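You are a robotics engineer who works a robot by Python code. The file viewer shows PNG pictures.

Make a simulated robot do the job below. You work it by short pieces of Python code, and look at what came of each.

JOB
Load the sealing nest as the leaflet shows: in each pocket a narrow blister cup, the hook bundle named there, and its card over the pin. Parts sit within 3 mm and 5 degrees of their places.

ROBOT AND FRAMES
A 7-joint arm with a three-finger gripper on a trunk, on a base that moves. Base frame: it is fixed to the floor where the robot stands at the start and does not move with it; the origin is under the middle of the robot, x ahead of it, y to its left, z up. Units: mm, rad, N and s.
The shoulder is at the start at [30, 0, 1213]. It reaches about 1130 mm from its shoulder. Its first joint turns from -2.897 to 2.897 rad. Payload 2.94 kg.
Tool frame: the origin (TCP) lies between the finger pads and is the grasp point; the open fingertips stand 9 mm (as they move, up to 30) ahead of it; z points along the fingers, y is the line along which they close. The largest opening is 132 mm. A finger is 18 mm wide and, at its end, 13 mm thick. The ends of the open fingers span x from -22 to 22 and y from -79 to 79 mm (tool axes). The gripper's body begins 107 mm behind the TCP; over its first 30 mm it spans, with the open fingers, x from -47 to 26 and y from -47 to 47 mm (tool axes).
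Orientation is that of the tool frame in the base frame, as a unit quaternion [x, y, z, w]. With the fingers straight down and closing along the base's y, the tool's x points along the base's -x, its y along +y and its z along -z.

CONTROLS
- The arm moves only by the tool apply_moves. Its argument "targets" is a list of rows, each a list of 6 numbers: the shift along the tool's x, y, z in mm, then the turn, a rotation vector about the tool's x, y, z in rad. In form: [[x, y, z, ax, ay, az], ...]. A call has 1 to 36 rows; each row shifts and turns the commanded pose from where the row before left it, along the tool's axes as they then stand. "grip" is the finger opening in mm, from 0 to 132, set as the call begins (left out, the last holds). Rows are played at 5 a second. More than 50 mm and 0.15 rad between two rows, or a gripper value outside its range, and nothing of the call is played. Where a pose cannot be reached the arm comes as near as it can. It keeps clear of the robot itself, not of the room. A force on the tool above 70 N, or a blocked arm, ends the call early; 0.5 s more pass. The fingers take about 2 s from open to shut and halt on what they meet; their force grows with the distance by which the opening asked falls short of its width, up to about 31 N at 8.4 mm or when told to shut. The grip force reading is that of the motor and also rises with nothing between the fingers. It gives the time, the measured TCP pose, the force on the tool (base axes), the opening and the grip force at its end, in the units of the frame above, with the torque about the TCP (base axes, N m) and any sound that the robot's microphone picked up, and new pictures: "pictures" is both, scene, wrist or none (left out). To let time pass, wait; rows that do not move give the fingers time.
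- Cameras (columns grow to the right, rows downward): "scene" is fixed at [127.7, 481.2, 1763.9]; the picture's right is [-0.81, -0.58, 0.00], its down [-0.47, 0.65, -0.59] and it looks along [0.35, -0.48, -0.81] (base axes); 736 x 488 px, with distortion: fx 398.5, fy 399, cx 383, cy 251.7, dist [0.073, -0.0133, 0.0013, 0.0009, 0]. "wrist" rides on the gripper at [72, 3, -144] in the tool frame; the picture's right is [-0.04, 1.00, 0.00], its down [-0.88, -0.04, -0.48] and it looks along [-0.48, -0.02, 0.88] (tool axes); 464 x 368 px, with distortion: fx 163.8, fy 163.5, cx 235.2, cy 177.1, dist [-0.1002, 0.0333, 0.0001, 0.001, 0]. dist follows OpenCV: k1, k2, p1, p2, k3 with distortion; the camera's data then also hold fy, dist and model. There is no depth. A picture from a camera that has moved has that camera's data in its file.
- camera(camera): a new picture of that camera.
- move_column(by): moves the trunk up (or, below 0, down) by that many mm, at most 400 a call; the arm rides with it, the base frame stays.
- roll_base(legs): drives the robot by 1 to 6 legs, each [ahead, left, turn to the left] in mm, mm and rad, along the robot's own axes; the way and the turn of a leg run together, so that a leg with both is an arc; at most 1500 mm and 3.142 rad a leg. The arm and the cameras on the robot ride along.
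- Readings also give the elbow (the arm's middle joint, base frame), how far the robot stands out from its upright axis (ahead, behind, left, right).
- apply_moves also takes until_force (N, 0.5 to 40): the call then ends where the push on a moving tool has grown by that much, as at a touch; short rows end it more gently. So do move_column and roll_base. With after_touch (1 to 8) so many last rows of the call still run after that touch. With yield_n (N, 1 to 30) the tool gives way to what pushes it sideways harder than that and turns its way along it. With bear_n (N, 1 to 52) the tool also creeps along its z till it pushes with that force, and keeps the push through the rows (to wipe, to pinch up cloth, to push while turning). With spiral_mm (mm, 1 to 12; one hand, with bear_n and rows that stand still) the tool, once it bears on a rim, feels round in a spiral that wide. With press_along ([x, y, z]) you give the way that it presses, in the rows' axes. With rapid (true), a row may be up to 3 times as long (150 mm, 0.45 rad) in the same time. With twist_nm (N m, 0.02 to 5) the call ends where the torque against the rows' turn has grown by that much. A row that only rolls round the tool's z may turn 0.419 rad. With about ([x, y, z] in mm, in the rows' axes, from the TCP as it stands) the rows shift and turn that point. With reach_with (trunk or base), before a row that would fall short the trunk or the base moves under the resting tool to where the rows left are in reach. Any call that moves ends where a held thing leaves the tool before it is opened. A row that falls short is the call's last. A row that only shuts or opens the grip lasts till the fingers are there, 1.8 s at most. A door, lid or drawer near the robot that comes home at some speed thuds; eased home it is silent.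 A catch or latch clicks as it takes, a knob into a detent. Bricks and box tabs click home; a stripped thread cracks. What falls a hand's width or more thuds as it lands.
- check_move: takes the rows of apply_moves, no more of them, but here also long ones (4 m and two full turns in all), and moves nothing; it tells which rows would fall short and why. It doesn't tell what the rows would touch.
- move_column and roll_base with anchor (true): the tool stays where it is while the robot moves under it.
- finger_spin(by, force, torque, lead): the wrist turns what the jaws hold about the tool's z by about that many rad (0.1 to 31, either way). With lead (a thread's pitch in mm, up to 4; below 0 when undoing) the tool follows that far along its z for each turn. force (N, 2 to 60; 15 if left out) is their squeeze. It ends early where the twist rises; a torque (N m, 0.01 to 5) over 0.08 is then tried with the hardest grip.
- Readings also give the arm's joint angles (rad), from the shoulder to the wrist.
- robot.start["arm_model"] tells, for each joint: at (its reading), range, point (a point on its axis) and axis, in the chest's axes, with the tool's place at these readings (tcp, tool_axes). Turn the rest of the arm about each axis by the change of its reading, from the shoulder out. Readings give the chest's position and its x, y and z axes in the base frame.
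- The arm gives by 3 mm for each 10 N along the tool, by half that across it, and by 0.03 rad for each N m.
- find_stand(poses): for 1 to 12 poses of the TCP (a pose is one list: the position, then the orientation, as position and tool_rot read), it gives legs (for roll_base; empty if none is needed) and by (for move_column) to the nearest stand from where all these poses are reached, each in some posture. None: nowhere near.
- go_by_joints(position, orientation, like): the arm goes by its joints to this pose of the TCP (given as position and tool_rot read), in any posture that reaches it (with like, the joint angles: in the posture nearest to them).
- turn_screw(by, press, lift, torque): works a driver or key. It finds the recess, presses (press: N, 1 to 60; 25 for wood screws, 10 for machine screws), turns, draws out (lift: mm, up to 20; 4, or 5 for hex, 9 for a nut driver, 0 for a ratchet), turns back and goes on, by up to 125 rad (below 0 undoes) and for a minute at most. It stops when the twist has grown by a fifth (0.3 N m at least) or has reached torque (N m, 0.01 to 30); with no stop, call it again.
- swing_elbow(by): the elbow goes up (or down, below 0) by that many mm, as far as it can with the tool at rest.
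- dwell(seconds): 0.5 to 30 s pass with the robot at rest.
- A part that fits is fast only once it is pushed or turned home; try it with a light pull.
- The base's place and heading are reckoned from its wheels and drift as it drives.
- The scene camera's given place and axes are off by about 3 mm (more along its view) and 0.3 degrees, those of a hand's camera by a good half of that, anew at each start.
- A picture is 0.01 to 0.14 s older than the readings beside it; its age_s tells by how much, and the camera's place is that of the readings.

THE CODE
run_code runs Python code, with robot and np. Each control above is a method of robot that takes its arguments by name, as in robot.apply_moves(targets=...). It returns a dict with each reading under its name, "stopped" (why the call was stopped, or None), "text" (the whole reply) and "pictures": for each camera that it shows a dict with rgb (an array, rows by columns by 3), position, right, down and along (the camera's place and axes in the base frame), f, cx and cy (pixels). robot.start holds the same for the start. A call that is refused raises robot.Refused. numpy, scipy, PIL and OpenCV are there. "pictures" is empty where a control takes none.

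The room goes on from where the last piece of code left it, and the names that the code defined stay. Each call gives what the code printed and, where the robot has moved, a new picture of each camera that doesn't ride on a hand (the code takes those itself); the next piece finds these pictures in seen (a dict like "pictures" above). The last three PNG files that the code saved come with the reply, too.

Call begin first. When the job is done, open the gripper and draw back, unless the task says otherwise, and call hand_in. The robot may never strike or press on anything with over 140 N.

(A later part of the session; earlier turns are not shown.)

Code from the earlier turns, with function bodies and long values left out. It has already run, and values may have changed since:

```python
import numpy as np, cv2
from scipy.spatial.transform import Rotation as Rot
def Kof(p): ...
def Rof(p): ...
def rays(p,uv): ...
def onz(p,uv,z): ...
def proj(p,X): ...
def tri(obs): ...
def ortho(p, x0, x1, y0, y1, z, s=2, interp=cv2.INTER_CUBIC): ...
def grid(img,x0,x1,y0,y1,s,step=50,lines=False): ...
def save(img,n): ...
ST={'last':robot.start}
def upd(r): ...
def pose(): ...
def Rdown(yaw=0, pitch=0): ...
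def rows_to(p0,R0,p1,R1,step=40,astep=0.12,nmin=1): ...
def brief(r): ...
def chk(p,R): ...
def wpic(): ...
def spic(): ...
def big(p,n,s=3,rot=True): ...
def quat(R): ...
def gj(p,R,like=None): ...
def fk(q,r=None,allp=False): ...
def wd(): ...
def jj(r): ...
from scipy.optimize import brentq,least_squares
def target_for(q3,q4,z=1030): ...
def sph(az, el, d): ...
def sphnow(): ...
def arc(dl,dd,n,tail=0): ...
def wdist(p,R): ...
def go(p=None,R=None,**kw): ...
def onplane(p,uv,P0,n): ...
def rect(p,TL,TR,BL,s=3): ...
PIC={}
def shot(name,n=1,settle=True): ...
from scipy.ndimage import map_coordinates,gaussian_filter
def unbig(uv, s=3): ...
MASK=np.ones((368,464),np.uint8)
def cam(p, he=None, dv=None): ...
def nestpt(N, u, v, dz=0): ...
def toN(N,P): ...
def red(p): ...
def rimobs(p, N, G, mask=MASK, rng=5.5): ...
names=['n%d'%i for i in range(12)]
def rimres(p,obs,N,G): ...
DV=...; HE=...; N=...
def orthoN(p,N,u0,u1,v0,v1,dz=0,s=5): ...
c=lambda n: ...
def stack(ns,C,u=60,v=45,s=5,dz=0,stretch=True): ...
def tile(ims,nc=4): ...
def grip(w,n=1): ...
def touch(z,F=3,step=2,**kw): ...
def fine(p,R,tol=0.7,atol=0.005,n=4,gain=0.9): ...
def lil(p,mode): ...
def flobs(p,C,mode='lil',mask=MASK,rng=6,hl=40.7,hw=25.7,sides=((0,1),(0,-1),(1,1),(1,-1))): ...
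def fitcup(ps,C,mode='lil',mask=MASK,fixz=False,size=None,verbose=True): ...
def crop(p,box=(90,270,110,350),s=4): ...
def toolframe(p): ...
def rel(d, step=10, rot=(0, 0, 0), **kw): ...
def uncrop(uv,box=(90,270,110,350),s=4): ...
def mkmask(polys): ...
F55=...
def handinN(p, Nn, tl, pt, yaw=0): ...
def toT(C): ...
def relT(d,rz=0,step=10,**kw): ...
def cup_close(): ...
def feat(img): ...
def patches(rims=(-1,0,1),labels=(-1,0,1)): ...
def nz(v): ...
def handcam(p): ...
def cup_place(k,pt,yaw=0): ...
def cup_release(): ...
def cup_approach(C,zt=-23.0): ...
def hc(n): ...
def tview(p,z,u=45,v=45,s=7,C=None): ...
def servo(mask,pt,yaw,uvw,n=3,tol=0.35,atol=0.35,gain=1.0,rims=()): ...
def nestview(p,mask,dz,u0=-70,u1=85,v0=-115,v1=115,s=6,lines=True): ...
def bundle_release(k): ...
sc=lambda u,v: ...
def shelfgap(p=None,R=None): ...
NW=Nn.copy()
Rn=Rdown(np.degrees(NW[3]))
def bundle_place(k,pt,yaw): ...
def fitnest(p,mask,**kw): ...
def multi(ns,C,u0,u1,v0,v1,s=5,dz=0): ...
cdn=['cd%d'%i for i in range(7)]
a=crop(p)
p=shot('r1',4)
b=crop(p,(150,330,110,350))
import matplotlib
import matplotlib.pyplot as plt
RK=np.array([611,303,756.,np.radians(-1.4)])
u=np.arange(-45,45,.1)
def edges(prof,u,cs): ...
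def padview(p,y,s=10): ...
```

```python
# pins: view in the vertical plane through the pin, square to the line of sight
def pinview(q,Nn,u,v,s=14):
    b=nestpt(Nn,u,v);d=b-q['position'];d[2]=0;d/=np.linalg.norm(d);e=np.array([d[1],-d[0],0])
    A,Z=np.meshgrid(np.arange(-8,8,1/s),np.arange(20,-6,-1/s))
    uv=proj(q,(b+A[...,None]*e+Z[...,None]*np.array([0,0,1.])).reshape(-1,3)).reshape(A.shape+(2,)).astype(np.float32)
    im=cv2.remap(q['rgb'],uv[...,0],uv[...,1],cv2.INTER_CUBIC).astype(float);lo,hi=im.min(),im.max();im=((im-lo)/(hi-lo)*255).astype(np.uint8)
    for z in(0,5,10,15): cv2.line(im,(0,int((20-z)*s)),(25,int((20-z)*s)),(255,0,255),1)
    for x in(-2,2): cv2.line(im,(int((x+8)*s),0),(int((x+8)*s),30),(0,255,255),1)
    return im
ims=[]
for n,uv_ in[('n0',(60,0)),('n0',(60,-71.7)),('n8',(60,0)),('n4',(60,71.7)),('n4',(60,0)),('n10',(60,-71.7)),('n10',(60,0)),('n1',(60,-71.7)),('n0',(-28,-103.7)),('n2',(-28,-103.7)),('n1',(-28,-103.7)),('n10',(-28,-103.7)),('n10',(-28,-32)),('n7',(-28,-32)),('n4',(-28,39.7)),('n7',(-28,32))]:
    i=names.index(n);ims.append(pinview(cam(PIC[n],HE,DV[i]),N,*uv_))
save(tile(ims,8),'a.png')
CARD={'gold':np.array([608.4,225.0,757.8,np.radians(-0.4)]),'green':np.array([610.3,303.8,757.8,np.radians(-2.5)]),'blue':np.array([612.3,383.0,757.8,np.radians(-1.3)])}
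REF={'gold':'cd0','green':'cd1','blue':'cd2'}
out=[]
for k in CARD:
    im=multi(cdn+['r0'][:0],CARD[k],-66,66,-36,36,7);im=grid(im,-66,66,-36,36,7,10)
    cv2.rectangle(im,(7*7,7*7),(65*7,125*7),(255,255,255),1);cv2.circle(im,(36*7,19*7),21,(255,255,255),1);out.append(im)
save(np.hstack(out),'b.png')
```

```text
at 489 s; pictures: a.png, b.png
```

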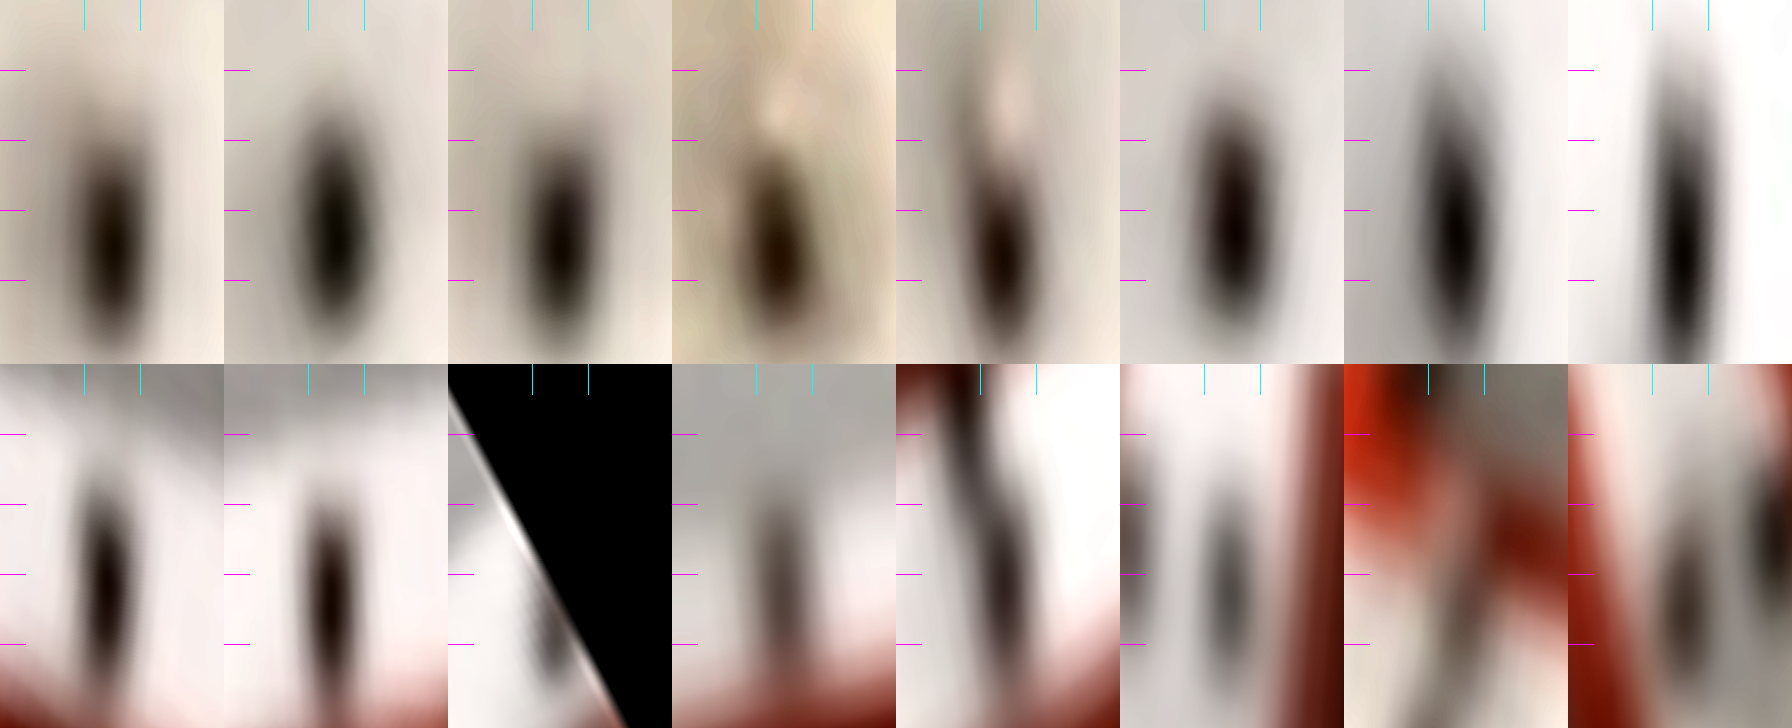

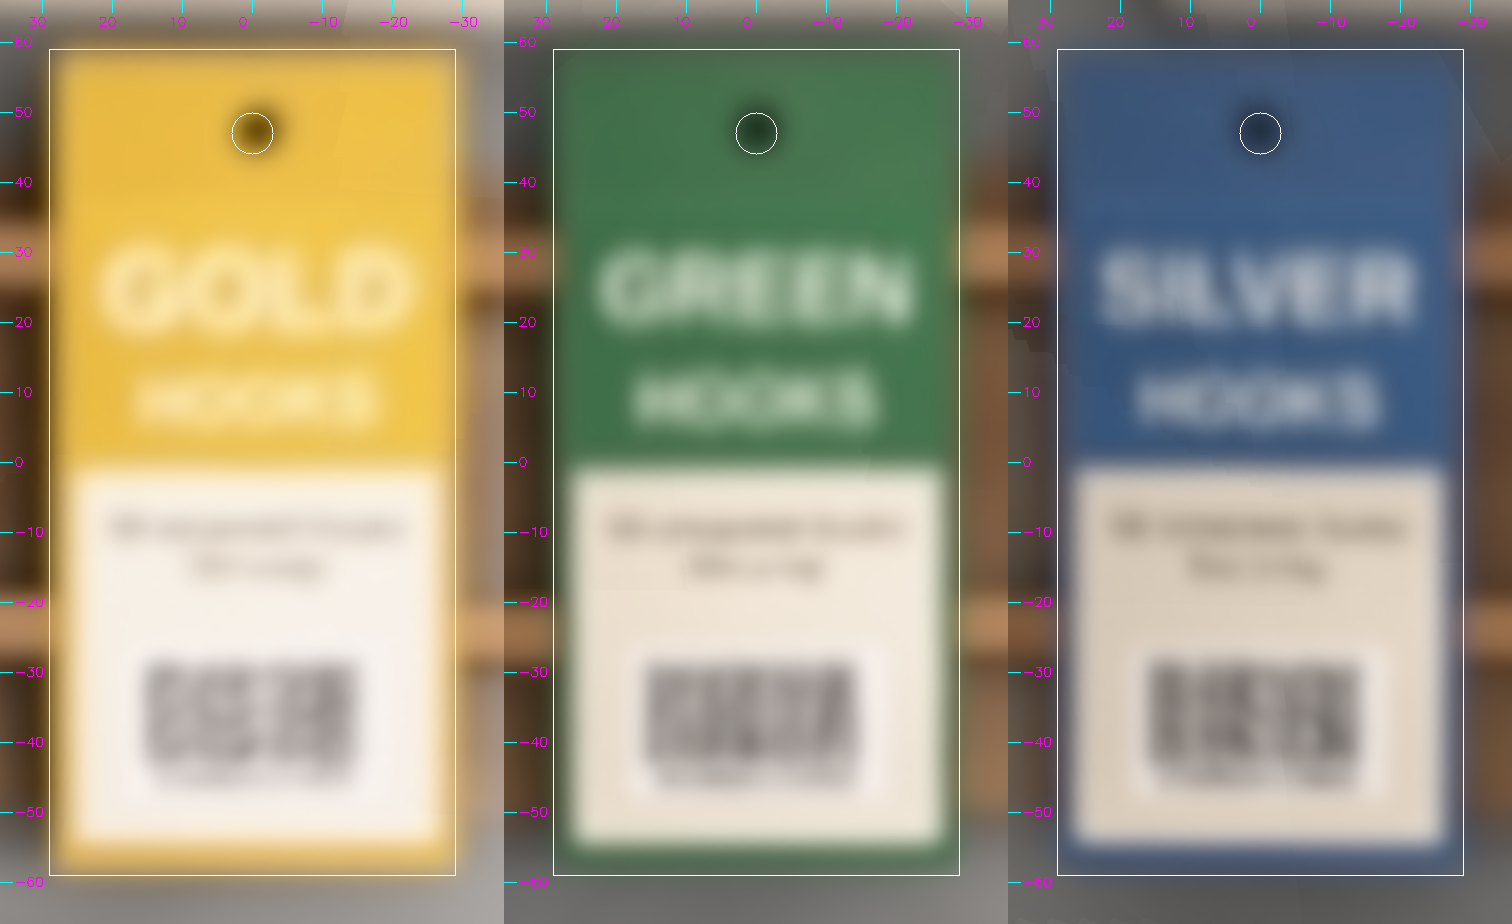

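```python
CM=np.array([-54.7,-1.0,26.3,47.3])  # label near edge, far edge, half width, hole u
def cardR(C): return Rot.from_euler('ZYX',[C[3],-C[4],C[5]]).as_matrix()   # C[4]>0: far end up
def cardpt(C,u,v):
    u=np.asarray(u,float);v=np.asarray(v,float);return C[:3]+np.stack([u+0*v,v+0*u,0*u+0*v],-1)@cardR(C).T
def cardobs(q,C,mask,M=None,rng=2.6):
    M=CM if M is None else M
    B=q['rgb'][...,2].astype(float);out=[];t=np.linspace(-rng,rng,53)
    def ok(uv): return uv.min()>2 and uv[:,0].max()<461 and uv[:,1].max()<365 and (mask is None or map_coordinates(mask,uv[:,::-1].T,order=0).min()>0)
    for side,As in((0,np.linspace(-18,18,5)),(1,np.linspace(-18,18,5)),(2,np.linspace(-48,-8,5)),(3,np.linspace(-48,-8,5))):
        for a in As:
            A,T=np.meshgrid(a+np.linspace(-3,3,7),t)
            P=[cardpt(C,M[0]+T,A),cardpt(C,M[1]-T,A),cardpt(C,A,M[2]-T),cardpt(C,A,-M[2]+T)][side]
            uv=proj(q,P.reshape(-1,3))
            if not ok(uv): continue
            v=map_coordinates(B,uv[:,::-1].T,order=1).reshape(A.shape).mean(1);g=np.gradient(gaussian_filter(v,3,mode='nearest'))
            if v[-1]-v[0]<25: continue
            wv=np.clip(g-0.55*g.max(),0,None);out.append((side,(wv@uv.reshape(A.shape+(2,))[:,3])/wv.sum()))
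    U,V=np.meshgrid(np.linspace(-7,7,57),np.linspace(-7,7,57));uv=proj(q,cardpt(C,M[3]+U,V).reshape(-1,3))
    if ok(uv):
        col=np.stack([map_coordinates(q['rgb'][...,i].astype(float),uv[:,::-1].T,order=1) for i in range(3)],1)
        rr=np.hypot(U,V).ravel();bg=np.median(col[(rr>5.8)&(rr<7)],0);d=np.linalg.norm(col-bg,axis=1)*(rr<6)
        wv=np.clip(d-0.4*d.max(),0,None);out.append((4,(wv@uv)/wv.sum()))
    return out
def cardres(q,O,C,M):
    uv=np.array([o[1] for o in O]);R=cardR(C);L=(onplane(q,uv,C[:3],R[:,2])-C[:3])@R;r=[]
    for (s,_),l in zip(O,L):
        r+= [[l[0]-M[0]],[l[0]-M[1]],[l[1]-M[2]],[l[1]+M[2]],[2*(l[0]-M[3]),2*l[1]]][s]
    return np.array(r)
def fitcard(q,C,mask=None,sp=(0.002,0.002),verbose=True):
    C=np.r_[C,0,0][:6].astype(float)
    for it in range(3):
        O=cardobs(q,C,mask,rng=3.5 if it==0 else 2.6)
        s=least_squares(lambda x:np.r_[cardres(q,O,x,CM)/0.15,x[4]/sp[0],x[5]/sp[1]],C,loss='soft_l1',x_scale=[1,1,1,.02,.02,.02]);C=s.x
    if verbose: print('card',C[:3],'yaw,pitch,roll',np.degrees(C[3:]),'hole',cardpt(C,CM[3],0),len(O),'rms %.2f'%(np.std(s.fun[:-2])*.15))
    return C
# calibrate on the nest-registered views
C0={k:np.r_[nestpt(N,*toN(NW,CARD[k][:3]),757.8-767.3),CARD[k][3]-NW[3]+N[3],0,0] for k in CARD}
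qs=[cam(PIC[n],HE,DV[i]) for i,n in enumerate(names)]
for it in range(3):
    OO={k:[cardobs(q,C0[k],MASK,rng=3.5 if it==0 else 2.6) for q in qs] for k in C0}
    def f(x):
        r=[]
        for j,k in enumerate(C0):
            C=np.r_[x[4+j*3:6+j*3],x[0],x[6+j*3],0,0];M=np.r_[CM[0],x[1:4]]
            r+=[cardres(q,O,C,M) for q,O in zip(qs,OO[k]) if O]
        return np.concatenate(r)/0.2
    x0=np.r_[C0['gold'][2],CM[1:],np.concatenate([[C0[k][0],C0[k][1],C0[k][3]] for k in C0])]
    s=least_squares(f,x0,loss='soft_l1',x_scale=[1,1,1,1]+[1,1,.02]*3);x=s.x;CM[1:]=x[1:4]
    for j,k in enumerate(C0): C0[k]=np.r_[x[4+j*3:6+j*3],x[0],x[6+j*3],0,0]
    print(x[0]-N[2],CM,np.std(s.fun)*.2,len(s.fun))
for k in CARD:
    for n in('cd0','cd1','cd2','cd4'): print(k,n,end=' ');fitcard(hc(n),CARD[k],MASK)
```

```text
-10.36876768525417 [-54.7   -0.21  27.05  48.9 ] 0.5162520449083847 588
-10.422394991302554 [-54.7   -0.12  27.08  49.11] 0.6013572070002796 588
-10.437962226178229 [-54.7   -0.09  27.09  49.15] 0.6401399971528675 587
gold cd0 card [609.23 223.5  753.98] yaw,pitch,roll [-0.74 -0.07 -0.03] hole [658.38 222.87 753.92] 21 rms 0.20
gold cd1 card [608.77 223.27 753.99] yaw,pitch,roll [-0.65 -0.04 -0.24] hole [657.92 222.72 753.96] 19 rms 0.21
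gold cd2 card [610.24 221.84 753.33] yaw,pitch,roll [-0.65 -0.01 -0.47] hole [659.39 221.29 753.31] 20 rms 0.17
gold cd4 card [608.78 221.91 753.75] yaw,pitch,roll [-0.59  0.12  0.  ] hole [657.93 221.4  753.85] 21 rms 0.16
green cd0 card [611.09 304.3  753.9 ] yaw,pitch,roll [-2.65  0.06 -0.04] hole [660.19 302.03 753.96] 18 rms 0.06
green cd1 card [610.72 303.93 753.8 ] yaw,pitch,roll [-2.71  0.08 -0.03] hole [659.81 301.6  753.87] 21 rms 0.18
green cd2 card [612.04 302.74 753.83] yaw,pitch,roll [-2.55  0.05 -0.  ] hole [661.15 300.55 753.87] 20 rms 0.09
green cd4 card [610.63 302.8  753.6 ] yaw,pitch,roll [-2.64  0.14  0.  ] hole [659.73 300.53 753.72] 21 rms 0.23
blue cd0 card [612.58 383.85 756.02] yaw,pitch,roll [-1.17 -0.03  0.05] hole [661.73 382.85 755.99] 15 rms 0.12
blue cd1 card [612.15 383.91 755.39] yaw,pitch,roll [-1.78 -0.04  0.07] hole [661.28 382.39 755.36] 15 rms 0.10
blue cd2 card [613.59 383.39 755.03] yaw,pitch,roll [-1.84 -0.08  0.01] hole [662.72 381.81 754.95] 21 rms 0.19
blue cd4 card [612.59 383.54 754.42] yaw,pitch,roll [-1.33 -0.01  0.08] hole [661.73 382.4  754.41] 20 rms 0.16
at 489 s; pictures: none, as the robot has not moved
```

```python
import inspect
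GAM=2.2
def cardobs(q,C,mask,M=None,rng=2.6):
    M=CM if M is None else M
    B=(q['rgb'][...,2]/255.)**GAM*255;out=[];t=np.linspace(-rng,rng,53)
    def ok(uv): return uv.min()>2 and uv[:,0].max()<461 and uv[:,1].max()<365 and (mask is None or map_coordinates(mask,uv[:,::-1].T,order=0).min()>0)
    for side,As in((0,np.linspace(-18,18,5)),(1,np.linspace(-18,18,5)),(2,np.linspace(-48,-8,5)),(3,np.linspace(-48,-8,5))):
        for a in As:
            A,T=np.meshgrid(a+np.linspace(-3,3,7),t)
            P=[cardpt(C,M[0]+T,A),cardpt(C,M[1]-T,A),cardpt(C,A,M[2]-T),cardpt(C,A,-M[2]+T)][side]
            uv=proj(q,P.reshape(-1,3))
            if not ok(uv): continue
            v=map_coordinates(B,uv[:,::-1].T,order=3,prefilter=False).reshape(A.shape).mean(1);g=np.gradient(v)
            if v[-1]-v[0]<15: continue
            wv=np.clip(g-0.7*g.max(),0,None);out.append((side,(wv@uv.reshape(A.shape+(2,))[:,3])/wv.sum()))
    U,V=np.meshgrid(np.linspace(-7,7,57),np.linspace(-7,7,57));uv=proj(q,cardpt(C,M[3]+U,V).reshape(-1,3))
    if ok(uv):
        col=np.stack([map_coordinates(q['rgb'][...,i].astype(float),uv[:,::-1].T,order=1) for i in range(3)],1)
        rr=np.hypot(U,V).ravel();bg=np.median(col[(rr>5.8)&(rr<7)],0);d=np.linalg.norm(col-bg,axis=1)*(rr<6)
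        wv=np.clip(d-0.4*d.max(),0,None);out.append((4,(wv@uv)/wv.sum()))
    return out
def calib(views,sig):
    global CM
    CM=np.array([-54.5,-1.2,26.1,47.3])
    Cs={k:np.r_[CARD[k],0,0] for k in CARD};dv=np.zeros((len(views),6))
    for it in range(3):
        OO={k:[cardobs(cam(q,np.zeros(6),dv[i]),Cs[k],MASK if q['width']>100 else M70,rng=3.5 if it==0 else 2.8) for i,q in enumerate(views)] for k in Cs}
        def f(x):
            r=[];d=x[13:].reshape(-1,6);qq=[cam(q,np.zeros(6),d[i]) for i,q in enumerate(views)]
            for j,k in enumerate(Cs):
                C=np.r_[x[4+j*3:6+j*3],x[0],x[6+j*3],0,0];M=np.r_[CM[0],x[1:4]]
                r+=[cardres(q,O,C,M)/.2 for q,O in zip(qq,OO[k]) if O]
            return np.concatenate(r+[(d/sig).ravel()])
        x0=np.r_[Cs['gold'][2],CM[1:],np.concatenate([[Cs[k][0],Cs[k][1],Cs[k][3]] for k in Cs]),dv.ravel()]
        s=least_squares(f,x0,loss='soft_l1',x_scale=[1,1,1,1]+[1,1,.02]*3+[1,1,1,.005,.005,.005]*len(views),max_nfev=12);x=s.x;CM[1:]=x[1:4];dv=x[13:].reshape(-1,6)
        for j,k in enumerate(Cs): Cs[k]=np.r_[x[4+j*3:6+j*3],x[0],x[6+j*3],0,0]
        print(x[0],CM,np.std(s.fun[:-dv.size])*.2,len(s.fun))
    return Cs,dv
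M70=mkmask([[(0,0),(0,140),(70,160),(120,380),(120,425),(190,485),(235,535),(300,558),(362,558),(362,380),(295,215),(255,85)],[(705,70),(690,240),(660,255),(590,440),(605,500),(660,500),(725,455),(812,335),(860,30)]])
views=[hc(n) for n in cdn+['r0','r1']]
Cs,dvs=calib(views,np.array([.6,.6,.6,.002,.002,.002]))
print(Cs);print(dvs[:,:3])
```

```text
757.5498091231732 [-54.5   -1.78  25.98  47.49] 0.2067850398402928 583
757.4709923825371 [-54.5   -1.77  25.99  47.52] 0.20506980609510653 585
757.4706764983615 [-54.5   -1.77  25.99  47.52] 0.20506178429715188 585
{'gold': array([609.09, 223.61, 757.47,  -0.01,   0.  ,   0.  ]), 'green': array([610.94, 303.31, 757.47,  -0.04,   0.  ,   0.  ]), 'blue': array([612.84, 382.63, 757.47,  -0.02,   0.  ,   0.  ])}
[[-0.06  0.56  0.65]
 [ 0.47 -0.21  0.26]
 [-0.89 -0.25 -0.25]
 [ 0.54  0.12 -0.3 ]
 [-0.09  1.31 -0.06]
 [ 0.9  -0.36 -0.49]
 [ 0.35 -1.03  0.75]
 [-0.54 -0.36  0.17]
 [-1.04  0.83 -0.47]]
at 489 s; pictures: none, as the robot has not moved
```

```python
VQ=[cam(q,np.zeros(6),dvs[i]) for i,q in enumerate(views)]
UM={}
for k in Cs:
    res=[]
    for q in VQ:
        C=Cs[k].copy();C[2]-=1.5
        U,V=np.meshgrid(u,36+np.linspace(-2.5,2.5,6));uv=proj(q,cardpt(C,U,V).reshape(-1,3))
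        if uv.min()<2 or uv[:,1].max()>365 or map_coordinates(MASK if q['width']>100 else M70,uv[:,::-1].T,order=0).min()==0: continue
        pr=map_coordinates(q['rgb'][...,0].astype(float),uv[:,::-1].T,order=3).reshape(U.shape).mean(0)
        e=edges(pr,u,[(-27,1),(-19,-1),(26,1),(34.5,-1)]);res.append([e.mean(),(e[1]+e[2])/2,e[2]-e[1]])
    print(k,np.degrees(Cs[k][3]),np.round(res,1).tolist());UM[k]=np.median(np.array(res)[:,0])
print(UM)
def card_servo(k,z,mask=None,n=3,tol=0.35):
    C=np.r_[toT(Cs[k][:4]),0,0]
    for i in range(n+1):
        p=shot('t',2);C=fitcard(toolframe(p),C,mask,sp=(.004,.004))
        t=cardpt(C,UM[k],36);e=np.array([t[0]-np.sin(-C[3])*36,cardpt(C,UM[k],0)[1]+0.4,C[2]-z])
        print('   err',e)
        if (abs(t[0])<tol and abs(e[1])<0.9 and abs(e[2])<1.0 and abs(C[3])<0.008) or i==n: break
        assert np.abs(e[:2]).max()<6 and abs(e[2])<25
        g=1 if i==0 else .75
        r=relT(g*e,g*C[3],step=4,until_force=3) if abs(e[2])>3 else relT(g*e,g*C[3])
        assert not r['stopped']
        C[:3]-=g*e;C[3]*=1-g
    return p,C
k='gold';t=cardpt(Cs[k],UM[k],0)
go([t[0],t[1],830],Rdown(np.degrees(Cs[k][3])),grip=66,step=20)
go([t[0],t[1],803],Rdown(np.degrees(Cs[k][3])),step=8)
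p,C=card_servo(k,-35);save(crop(p),'a.png')
```

```text
gold -0.5366462500308411 [[3.6, 3.4, 45.1], [3.4, 3.3, 44.5], [3.4, 3.3, 44.3], [3.6, 3.4, 45.1], [3.5, 3.4, 45.0], [3.5, 3.4, 45.7]]
green -2.5210268548627375 [[2.3, 2.4, 45.5], [2.4, 2.3, 45.3], [2.3, 2.3, 45.7], [2.2, 2.2, 45.4], [2.3, 2.2, 45.4], [2.2, 2.3, 45.7], [2.3, 2.2, 45.6], [2.3, 2.2, 45.4]]
blue -1.4146085830778055 [[3.1, 3.1, 45.2], [3.0, 3.0, 45.4], [3.0, 3.0, 46.1], [3.0, 2.9, 44.9]]
{'gold': np.float64(3.487500000000688), 'green': np.float64(2.27500000000067), 'blue': np.float64(3.000000000000684)}
t 490.0 pos [612.5, 225.0, 830.4] yaw -0.6 z-axis [0.002, 0.004, -1.0] F [0.0, -0.3, 0.1] M [-0.01, 0.01, 0.01] w 65.9 gf 0.1 stop None 
t 491.2 pos [612.4, 222.3, 804.7] yaw -0.5 z-axis [0.002, -0.0, -1.0] F [0.4, 0.3, 0.4] M [-0.03, 0.01, -0.02] w 65.9 gf 0.0 stop None 
card [ -3.07   1.34 -47.69] yaw,pitch,roll [-0.07  0.32  0.01] hole [ 44.45   1.29 -47.42] 21 rms 0.10
   err [  0.42   1.74 -12.69]
t 492.9 pos [614.2, 224.0, 791.7] yaw -0.5 z-axis [-0.0, -0.002, -1.0] F [0.1, -0.2, 0.3] M [0.01, 0.01, -0.02] w 65.9 gf 0.0 stop None 
card [ -3.74   0.04 -33.94] yaw,pitch,roll [-0.04  0.57  0.  ] hole [ 43.78   0.01 -33.47] 21 rms 0.09
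   err [-0.25  0.44  1.06]
t 493.9 pos [613.5, 222.4, 791.7] yaw -0.5 z-axis [-0.0, -0.002, -1.0] F [0.0, 0.6, 0.0] M [0.02, 0.03, 0.01] w 65.9 gf 0.0 stop None 
card [ -3.86  -0.21 -34.95] yaw,pitch,roll [-0.01  0.38  0.01] hole [ 43.66  -0.22 -34.63] 21 rms 0.08
   err [-0.38  0.19  0.05]
t 494.7 pos [613.4, 222.4, 791.6] yaw -0.5 z-axis [-0.0, -0.002, -1.0] F [-0.3, -0.9, -0.2] M [-0.01, 0.02, -0.02] w 65.9 gf 0.1 stop None 
card [ -3.88  -0.2  -34.9 ] yaw,pitch,roll [-0.01  0.38  0.01] hole [ 43.64  -0.21 -34.58] 21 rms 0.08
   err [-0.39  0.19  0.1 ]
at 495 s; pictures: scene, a.png
```

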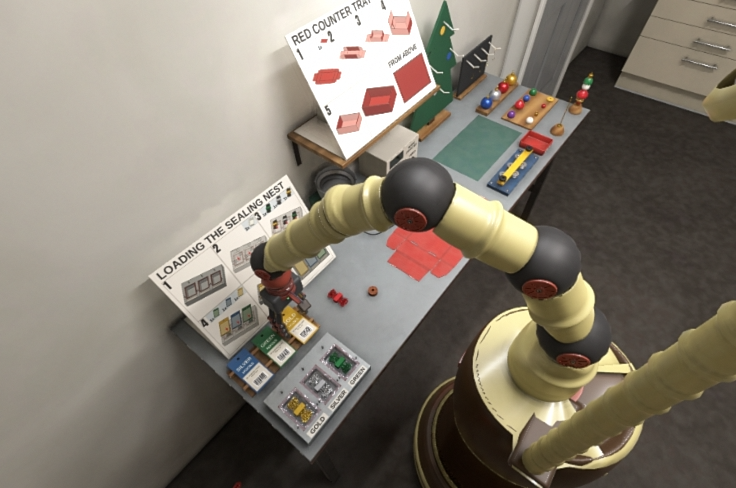

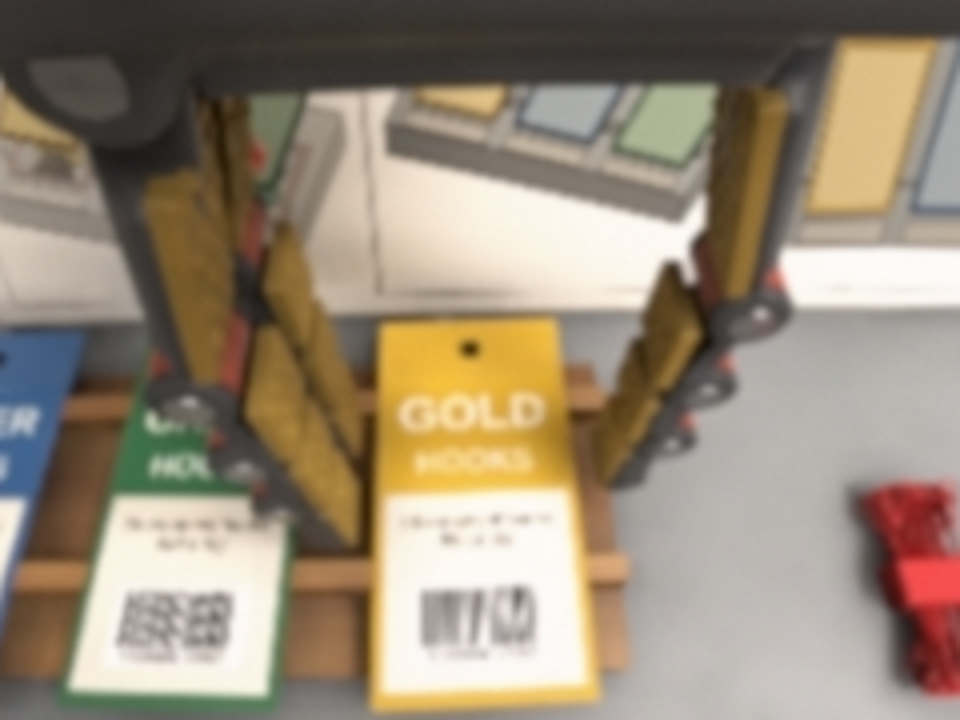

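```python
r=relT([-0.3,0,-10.5],step=1.5,until_force=2)
C[2]+=10.5
p=shot('t',3);C=fitcard(toolframe(p),C,None,sp=(.004,.004));print(ST['last']['mean force']);save(crop(p),'a.png')
```

```text
t 497.2 pos [612.8, 224.8, 780.3] yaw -0.5 z-axis [-0.0, -0.002, -1.0] F [0.1, 0.9, -0.4] M [-0.02, -0.02, -0.01] w 65.9 gf 0.0 stop None 
card [ -3.35  -0.52 -24.1 ] yaw,pitch,roll [-0.01  0.5  -0.02] hole [ 44.17  -0.53 -23.68] 21 rms 0.06
[0.1, -0.23, 0.17]
at 498 s; pictures: scene, a.png
```

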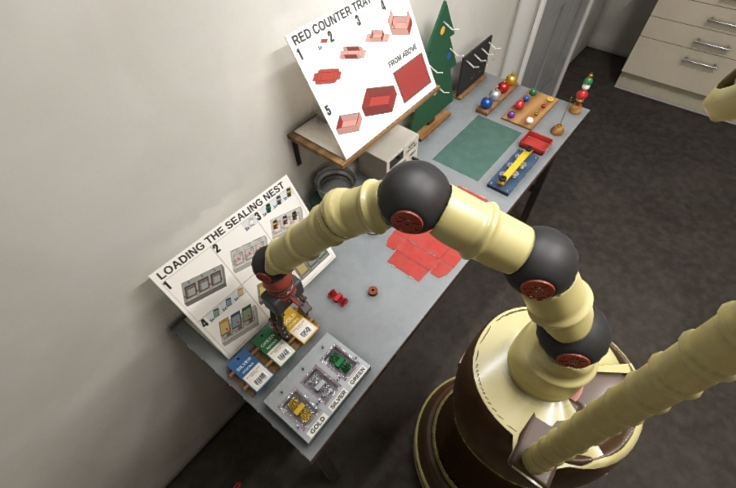

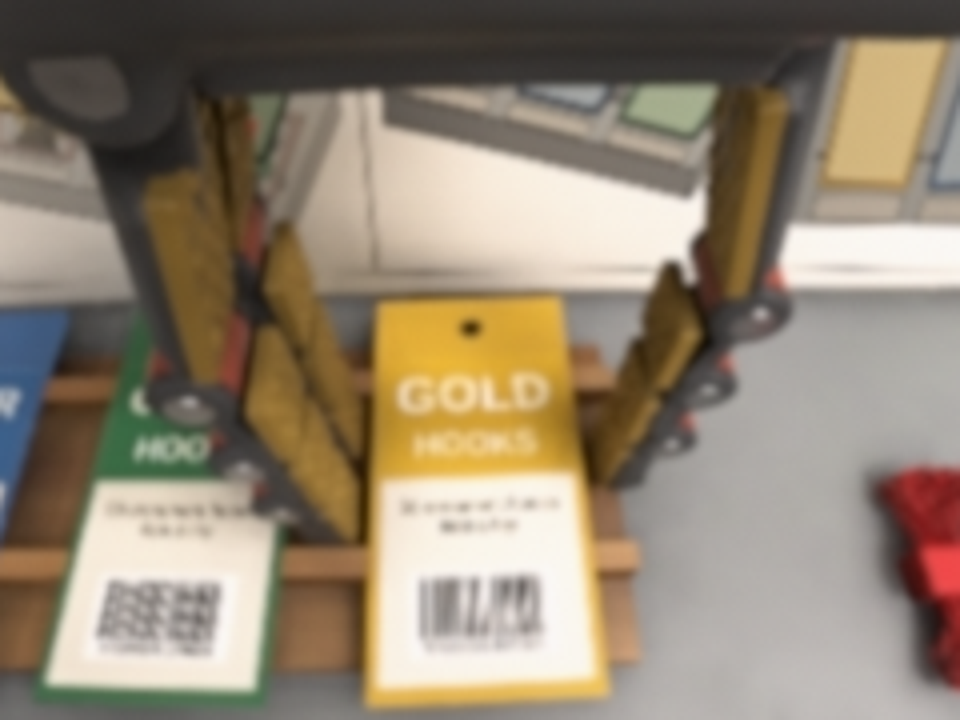

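```python
def card_close(C):
    r=grip(55,4);assert 55.3<r['width']<59 and r['grip_force']>3
    rel([0,0,8],step=2);rel([0,0,30],step=6)
    p=shot('t',4);C=fitcard(toolframe(p),C,None,sp=(.03,.03));return p,C
Cb=C.copy()
p,CH=card_close(C);save(crop(p),'a.png')
```

```text
t 499.1 pos [612.8, 225.1, 780.6] yaw -0.6 z-axis [-0.002, 0.0, -1.0] F [0.0, -0.1, -0.6] M [-0.01, 0.01, -0.02] w 57.7 gf 7.0 stop None 
t 500.2 pos [613.0, 224.8, 788.3] yaw -0.6 z-axis [-0.002, 0.0, -1.0] F [-0.3, -0.3, -0.3] M [0.04, -0.01, 0.01] w 57.7 gf 6.6 stop None 
t 501.7 pos [612.6, 223.9, 818.5] yaw -0.6 z-axis [0.0, 0.0, -1.0] F [0.2, -0.3, 0.1] M [-0.01, -0.02, 0.0] w 57.7 gf 6.9 stop None 
card [ -3.66  -0.53 -24.17] yaw,pitch,roll [-0.19  0.62 -0.03] hole [ 43.86  -0.7  -23.65] 21 rms 0.07
at 502 s; pictures: scene, a.png
```

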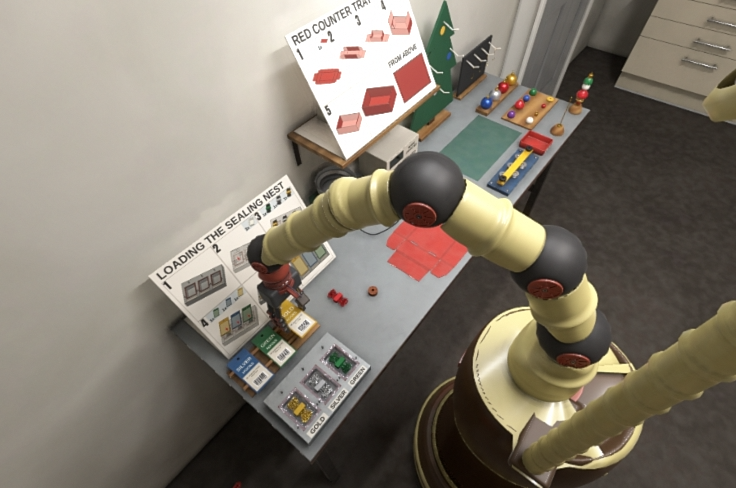

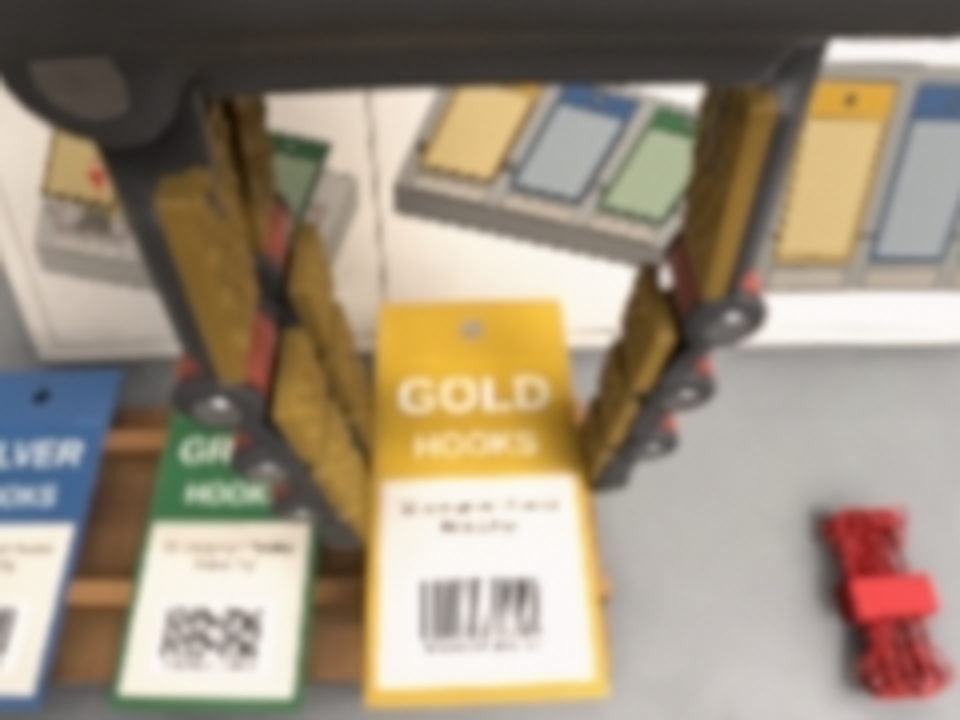

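```python
M58=mkmask(F55+[[(370,292),(566,292),(618,706),(356,714)]])
def cardinhand(p,C):
    C=fitcard(toolframe(p),C,None,sp=(.03,.03))
    # take out the 0.5 deg pitch that the fit also shows for a card lying flat
    C2=C.copy();C2[4]-=np.radians(.45);q=toolframe(p);O=cardobs(q,C,None)
    s=least_squares(lambda x:cardres(q,O,np.r_[x,C2[4:]],CM)/.15,C2[:4],loss='soft_l1',x_scale=[1,1,1,.02]);C2[:4]=s.x
    uv=[o[1] for o in O if o[0]==4];h=onplane(q,uv,C2[:3],cardR(C2)[:,2])[0];print('   flat',C2[:3],'hole',h);return C,h
CH,hole=cardinhand(p,CH)
def card_hover(k,hole,CH,w=20):
    t=nestpt(NW,59.7-hole[0],k*71.7-hole[1]);R_=Rdown(np.degrees(NW[3]-CH[3]))
    go([t[0],t[1],835],R_,step=20)
    go([t[0],t[1],NW[2]+w+4-hole[2]],R_,step=8)
    p,L=servo(M58,hole,CH[3],[59.7,k*71.7,w],n=5,tol=0.3,atol=0.3);return p
rel([-20,0,18],step=10)
p=card_hover(1,hole,CH);save(crop(p),'a.png');cardinhand(p,CH)
```

```text
card [ -3.66  -0.53 -24.17] yaw,pitch,roll [-0.19  0.62 -0.03] hole [ 43.86  -0.7  -23.65] 21 rms 0.07
   flat [ -3.7   -0.52 -23.93] hole [ 43.95  -0.71 -23.79]
t 503.2 pos [592.9, 225.2, 836.2] yaw -0.6 z-axis [0.0, 0.0, -1.0] F [-0.1, 0.0, 0.1] M [-0.01, 0.0, 0.01] w 57.7 gf 6.8 stop None 
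t 506.0 pos [460.2, 378.8, 835.9] yaw -1.0 z-axis [-0.002, -0.004, -1.0] F [0.6, 0.0, 0.3] M [0.01, 0.02, -0.02] w 57.7 gf 6.2 stop None 
t 507.0 pos [457.1, 381.6, 815.9] yaw -1.1 z-axis [0.006, 0.002, -1.0] F [0.2, -1.0, -1.1] M [0.03, 0.01, 0.02] w 57.7 gf 6.3 stop None 
nest [441.21 309.62 766.94] yaw -1.50 tilt [-0.25  0.04] patches 6 0 score 0.91
   at [58.01 71.68 25.34] yaw 0.16
nest [441.57 307.94 766.97] yaw -1.45 tilt [-0.32 -0.01] patches 6 0 score 0.90
   at [60.   71.55 19.23] yaw -0.35
nest [441.17 308.08 767.15] yaw -1.40 tilt [-0.37  0.03] patches 6 0 score 0.91
   at [60.04 71.15 19.17] yaw 0.17
nest [441.4  309.17 767.81] yaw -1.39 tilt [-0.29  0.03] patches 6 0 score 0.92
   at [59.6  72.35 19.41] yaw 0.16
nest [441.21 308.18 768.25] yaw -1.39 tilt [-0.21  0.04] patches 6 0 score 0.92
   at [60.29 71.85 20.46] yaw 0.17
nest [440.63 308.57 768.07] yaw -1.47 tilt [-0.22  0.01] patches 6 0 score 0.92
   at [59.68 71.49 20.05] yaw -0.33
card [ -3.55  -0.49 -25.2 ] yaw,pitch,roll [-0.1   1.08  0.85] hole [ 43.96  -0.57 -24.3 ] 21 rms 0.10
   flat [ -3.57  -0.48 -25.01] hole [ 44.11  -0.57 -24.48]
at 513 s; pictures: scene, a.png
```

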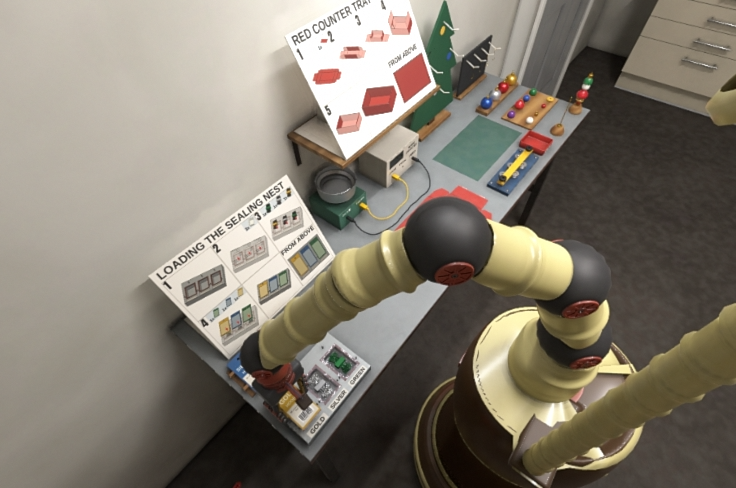

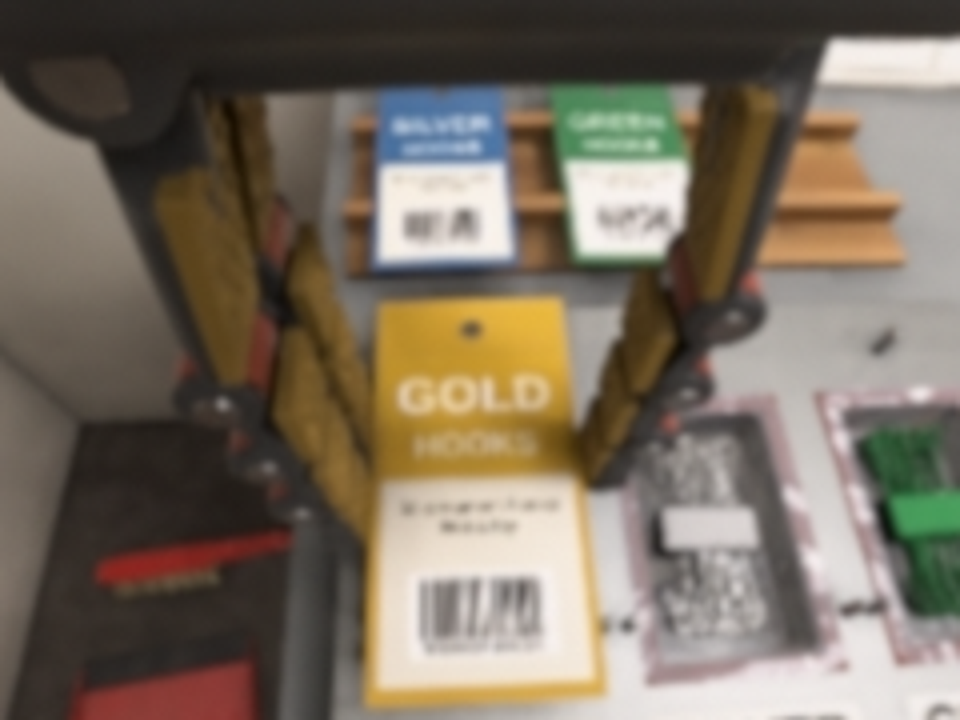

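```python
def holeview(p): return cv2.resize(np.ascontiguousarray(p['rgb'][::-1,::-1][158:192,205:251]),None,fx=10,fy=10,interpolation=cv2.INTER_CUBIC)
def card_down(k,hole,CH,ws):
    ims=[]
    p=PIC['t'];Nn,tl=fitnest(p,M58,rims=(),verbose=False);L,a=handinN(p,Nn,tl,hole,CH[3])
    for w_ in ws:
        e=np.array([59.7,k*71.7,w_])-L;e[:2]=np.clip(0.6*e[:2],-.6,.6)
        r=rel(e,step=1.5,until_force=2)
        p=shot('t',3);Nn,tl=fitnest(p,M58,rims=(),verbose=False);L,a=handinN(p,Nn,tl,hole,CH[3]);print('   hole at',L,'yaw %.2f'%a,ST['last']['mean force'])
        C=fitcard(toolframe(p),CH,None,sp=(.03,.03));ims.append(holeview(p))
        if r['stopped'] or abs(C[4]-CH[4])>np.radians(1.5): break
    save(np.hstack(ims),'b.png');save(crop(p),'a.png');return p
p=card_down(1,hole,CH,[15,11,8])
```

```text
t 514.2 pos [458.4, 381.6, 807.4] yaw -1.6 z-axis [-0.002, -0.002, -1.0] F [0.0, 0.0, 0.3] M [-0.02, 0.0, -0.03] w 57.7 gf 6.8 stop None 
   hole at [59.19 71.62 15.76] yaw -0.34 [0.17, 0.01, 0.31]
card [ -3.56  -0.48 -25.12] yaw,pitch,roll [-0.07  1.18  0.93] hole [ 43.96  -0.54 -24.14] 21 rms 0.10
t 515.8 pos [459.4, 380.5, 801.5] yaw -1.6 z-axis [-0.002, -0.004, -1.0] F [0.1, 0.3, 0.1] M [0.01, 0.02, 0.0] w 57.7 gf 6.4 stop None 
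   hole at [59.83 71.95  9.72] yaw -0.35 [0.45, -0.05, 0.42]
card [ -3.54  -0.37 -25.29] yaw,pitch,roll [0.15 0.64 1.32] hole [ 43.98  -0.25 -24.76] 21 rms 0.11
t 517.1 pos [459.8, 379.5, 798.6] yaw -1.6 z-axis [-0.002, -0.002, -1.0] F [0.0, -0.3, 0.3] M [-0.02, -0.02, 0.01] w 57.7 gf 6.8 stop None 
   hole at [59.74 71.01  7.77] yaw -0.36 [-0.31, -0.26, -0.17]
card [ -3.54  -0.5  -25.25] yaw,pitch,roll [-0.1   0.83  0.99] hole [ 43.97  -0.59 -24.55] 21 rms 0.09
at 518 s; pictures: scene, b.png, a.png
```

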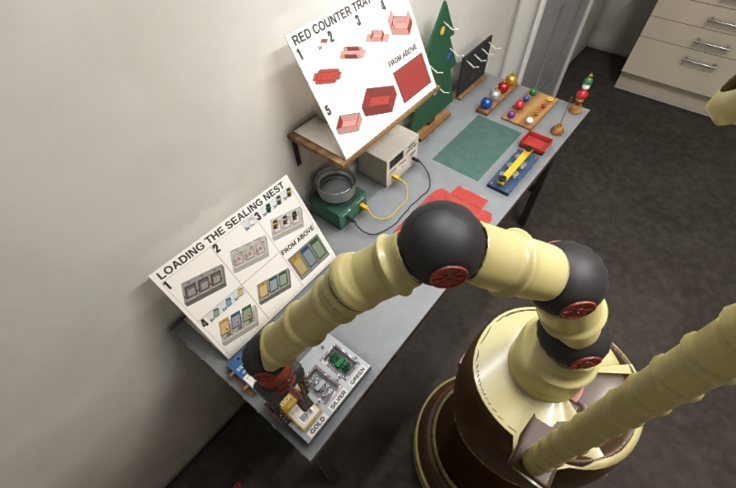

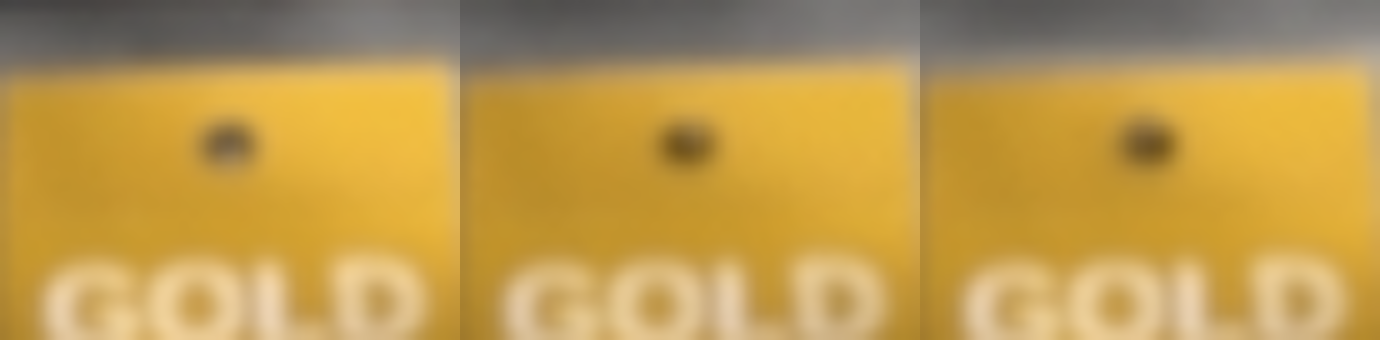

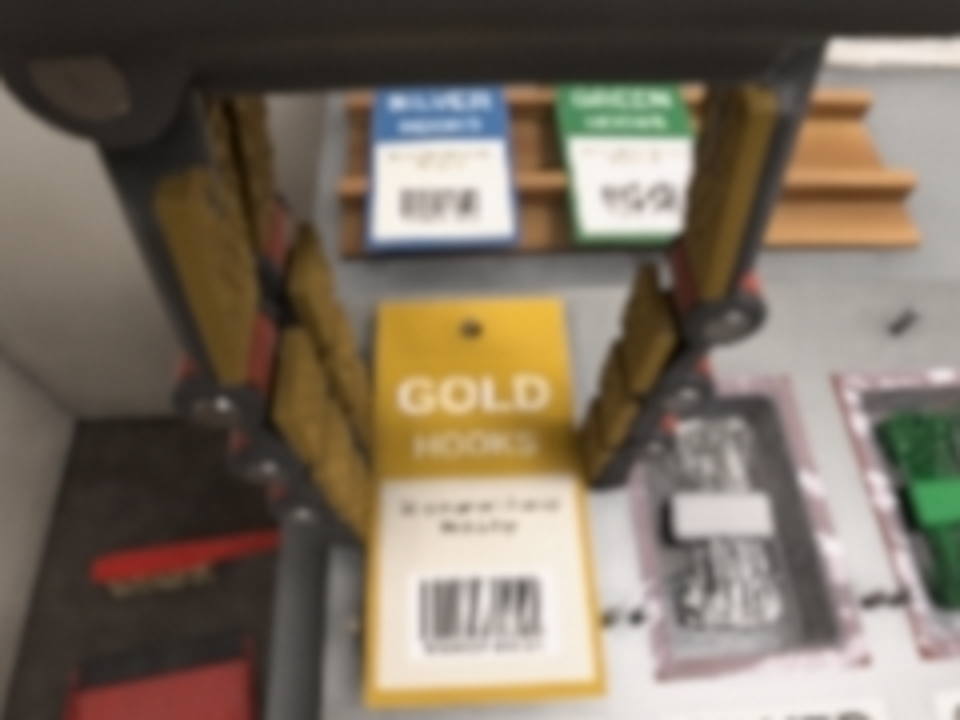

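```python
rel([0,0.4,0.6]);grip(61,4)
p=shot('t',2);a=crop(p)
rel([0,0,12],step=3);rel([0,0,15],step=6);grip(132,2)
def final_view(u0=45,v0=0,z=825):
    t=nestpt(NW,u0,v0);go([t[0],t[1],z],Rn);p=shot('t',4);return p
p=final_view(45,55)
save(nestview(p,MASK,4),'a.png')
def card_report(p,k):
    Nn,tl=fitnest(p,MASK,rims=(),verbose=False);q=cam(handcam(p),np.zeros(6),np.r_[0,0,0,tl,0])
    C=fitcard(q,np.r_[nestpt(Nn,12.3,k*71.7,4),Nn[3]],MASK,sp=(.03,.03),verbose=False)
    print('card',k,'centre',toN(Nn,C[:3]),'h %.1f'%(C[2]-Nn[2]),'hole',toN(Nn,cardpt(C,CM[3],0)),'yaw %.2f'%np.degrees(C[3]-Nn[3]),'pitch,roll',np.degrees(C[4:]))
card_report(p,1)
```

```text
t 518.3 pos [459.2, 381.3, 799.9] yaw -1.6 z-axis [-0.0, -0.002, -1.0] F [-0.4, 0.5, 0.0] M [-0.05, 0.0, -0.02] w 57.7 gf 7.3 stop None 
t 519.2 pos [459.3, 381.6, 800.0] yaw -1.6 z-axis [-0.002, -0.004, -1.0] F [-0.1, 0.6, -0.2] M [-0.03, -0.01, 0.0] w 61.4 gf 0.1 stop None 
t 520.8 pos [458.9, 380.4, 812.6] yaw -1.6 z-axis [-0.002, -0.004, -1.0] F [-0.2, -1.0, -0.5] M [0.01, -0.03, 0.03] w 61.4 gf 0.0 stop None 
t 521.8 pos [458.3, 382.0, 827.2] yaw -1.6 z-axis [-0.002, -0.004, -1.0] F [-0.3, -0.6, 0.3] M [-0.03, -0.04, 0.0] w 61.4 gf 0.1 stop None 
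t 523.3 pos [458.6, 382.3, 827.5] yaw -1.6 z-axis [-0.0, -0.004, -1.0] F [0.7, -0.3, 0.4] M [0.02, 0.02, 0.0] w 132.1 gf 0.0 stop None 
t 524.1 pos [487.8, 361.1, 824.6] yaw -1.0 z-axis [0.002, 0.004, -1.0] F [-0.8, -0.1, 0.3] M [-0.02, -0.06, -0.02] w 132.1 gf 0.1 stop None 
nest [440.88 308.72 768.19] yaw -1.48 tilt [-0.32 -0.03] patches 6 0 score 0.93
card 1 centre [12.17 72.77] h 1.3 hole [59.69 72.67] yaw -0.11 pitch,roll [ 0.25 -1.86]
at 525 s; pictures: scene, a.png
```

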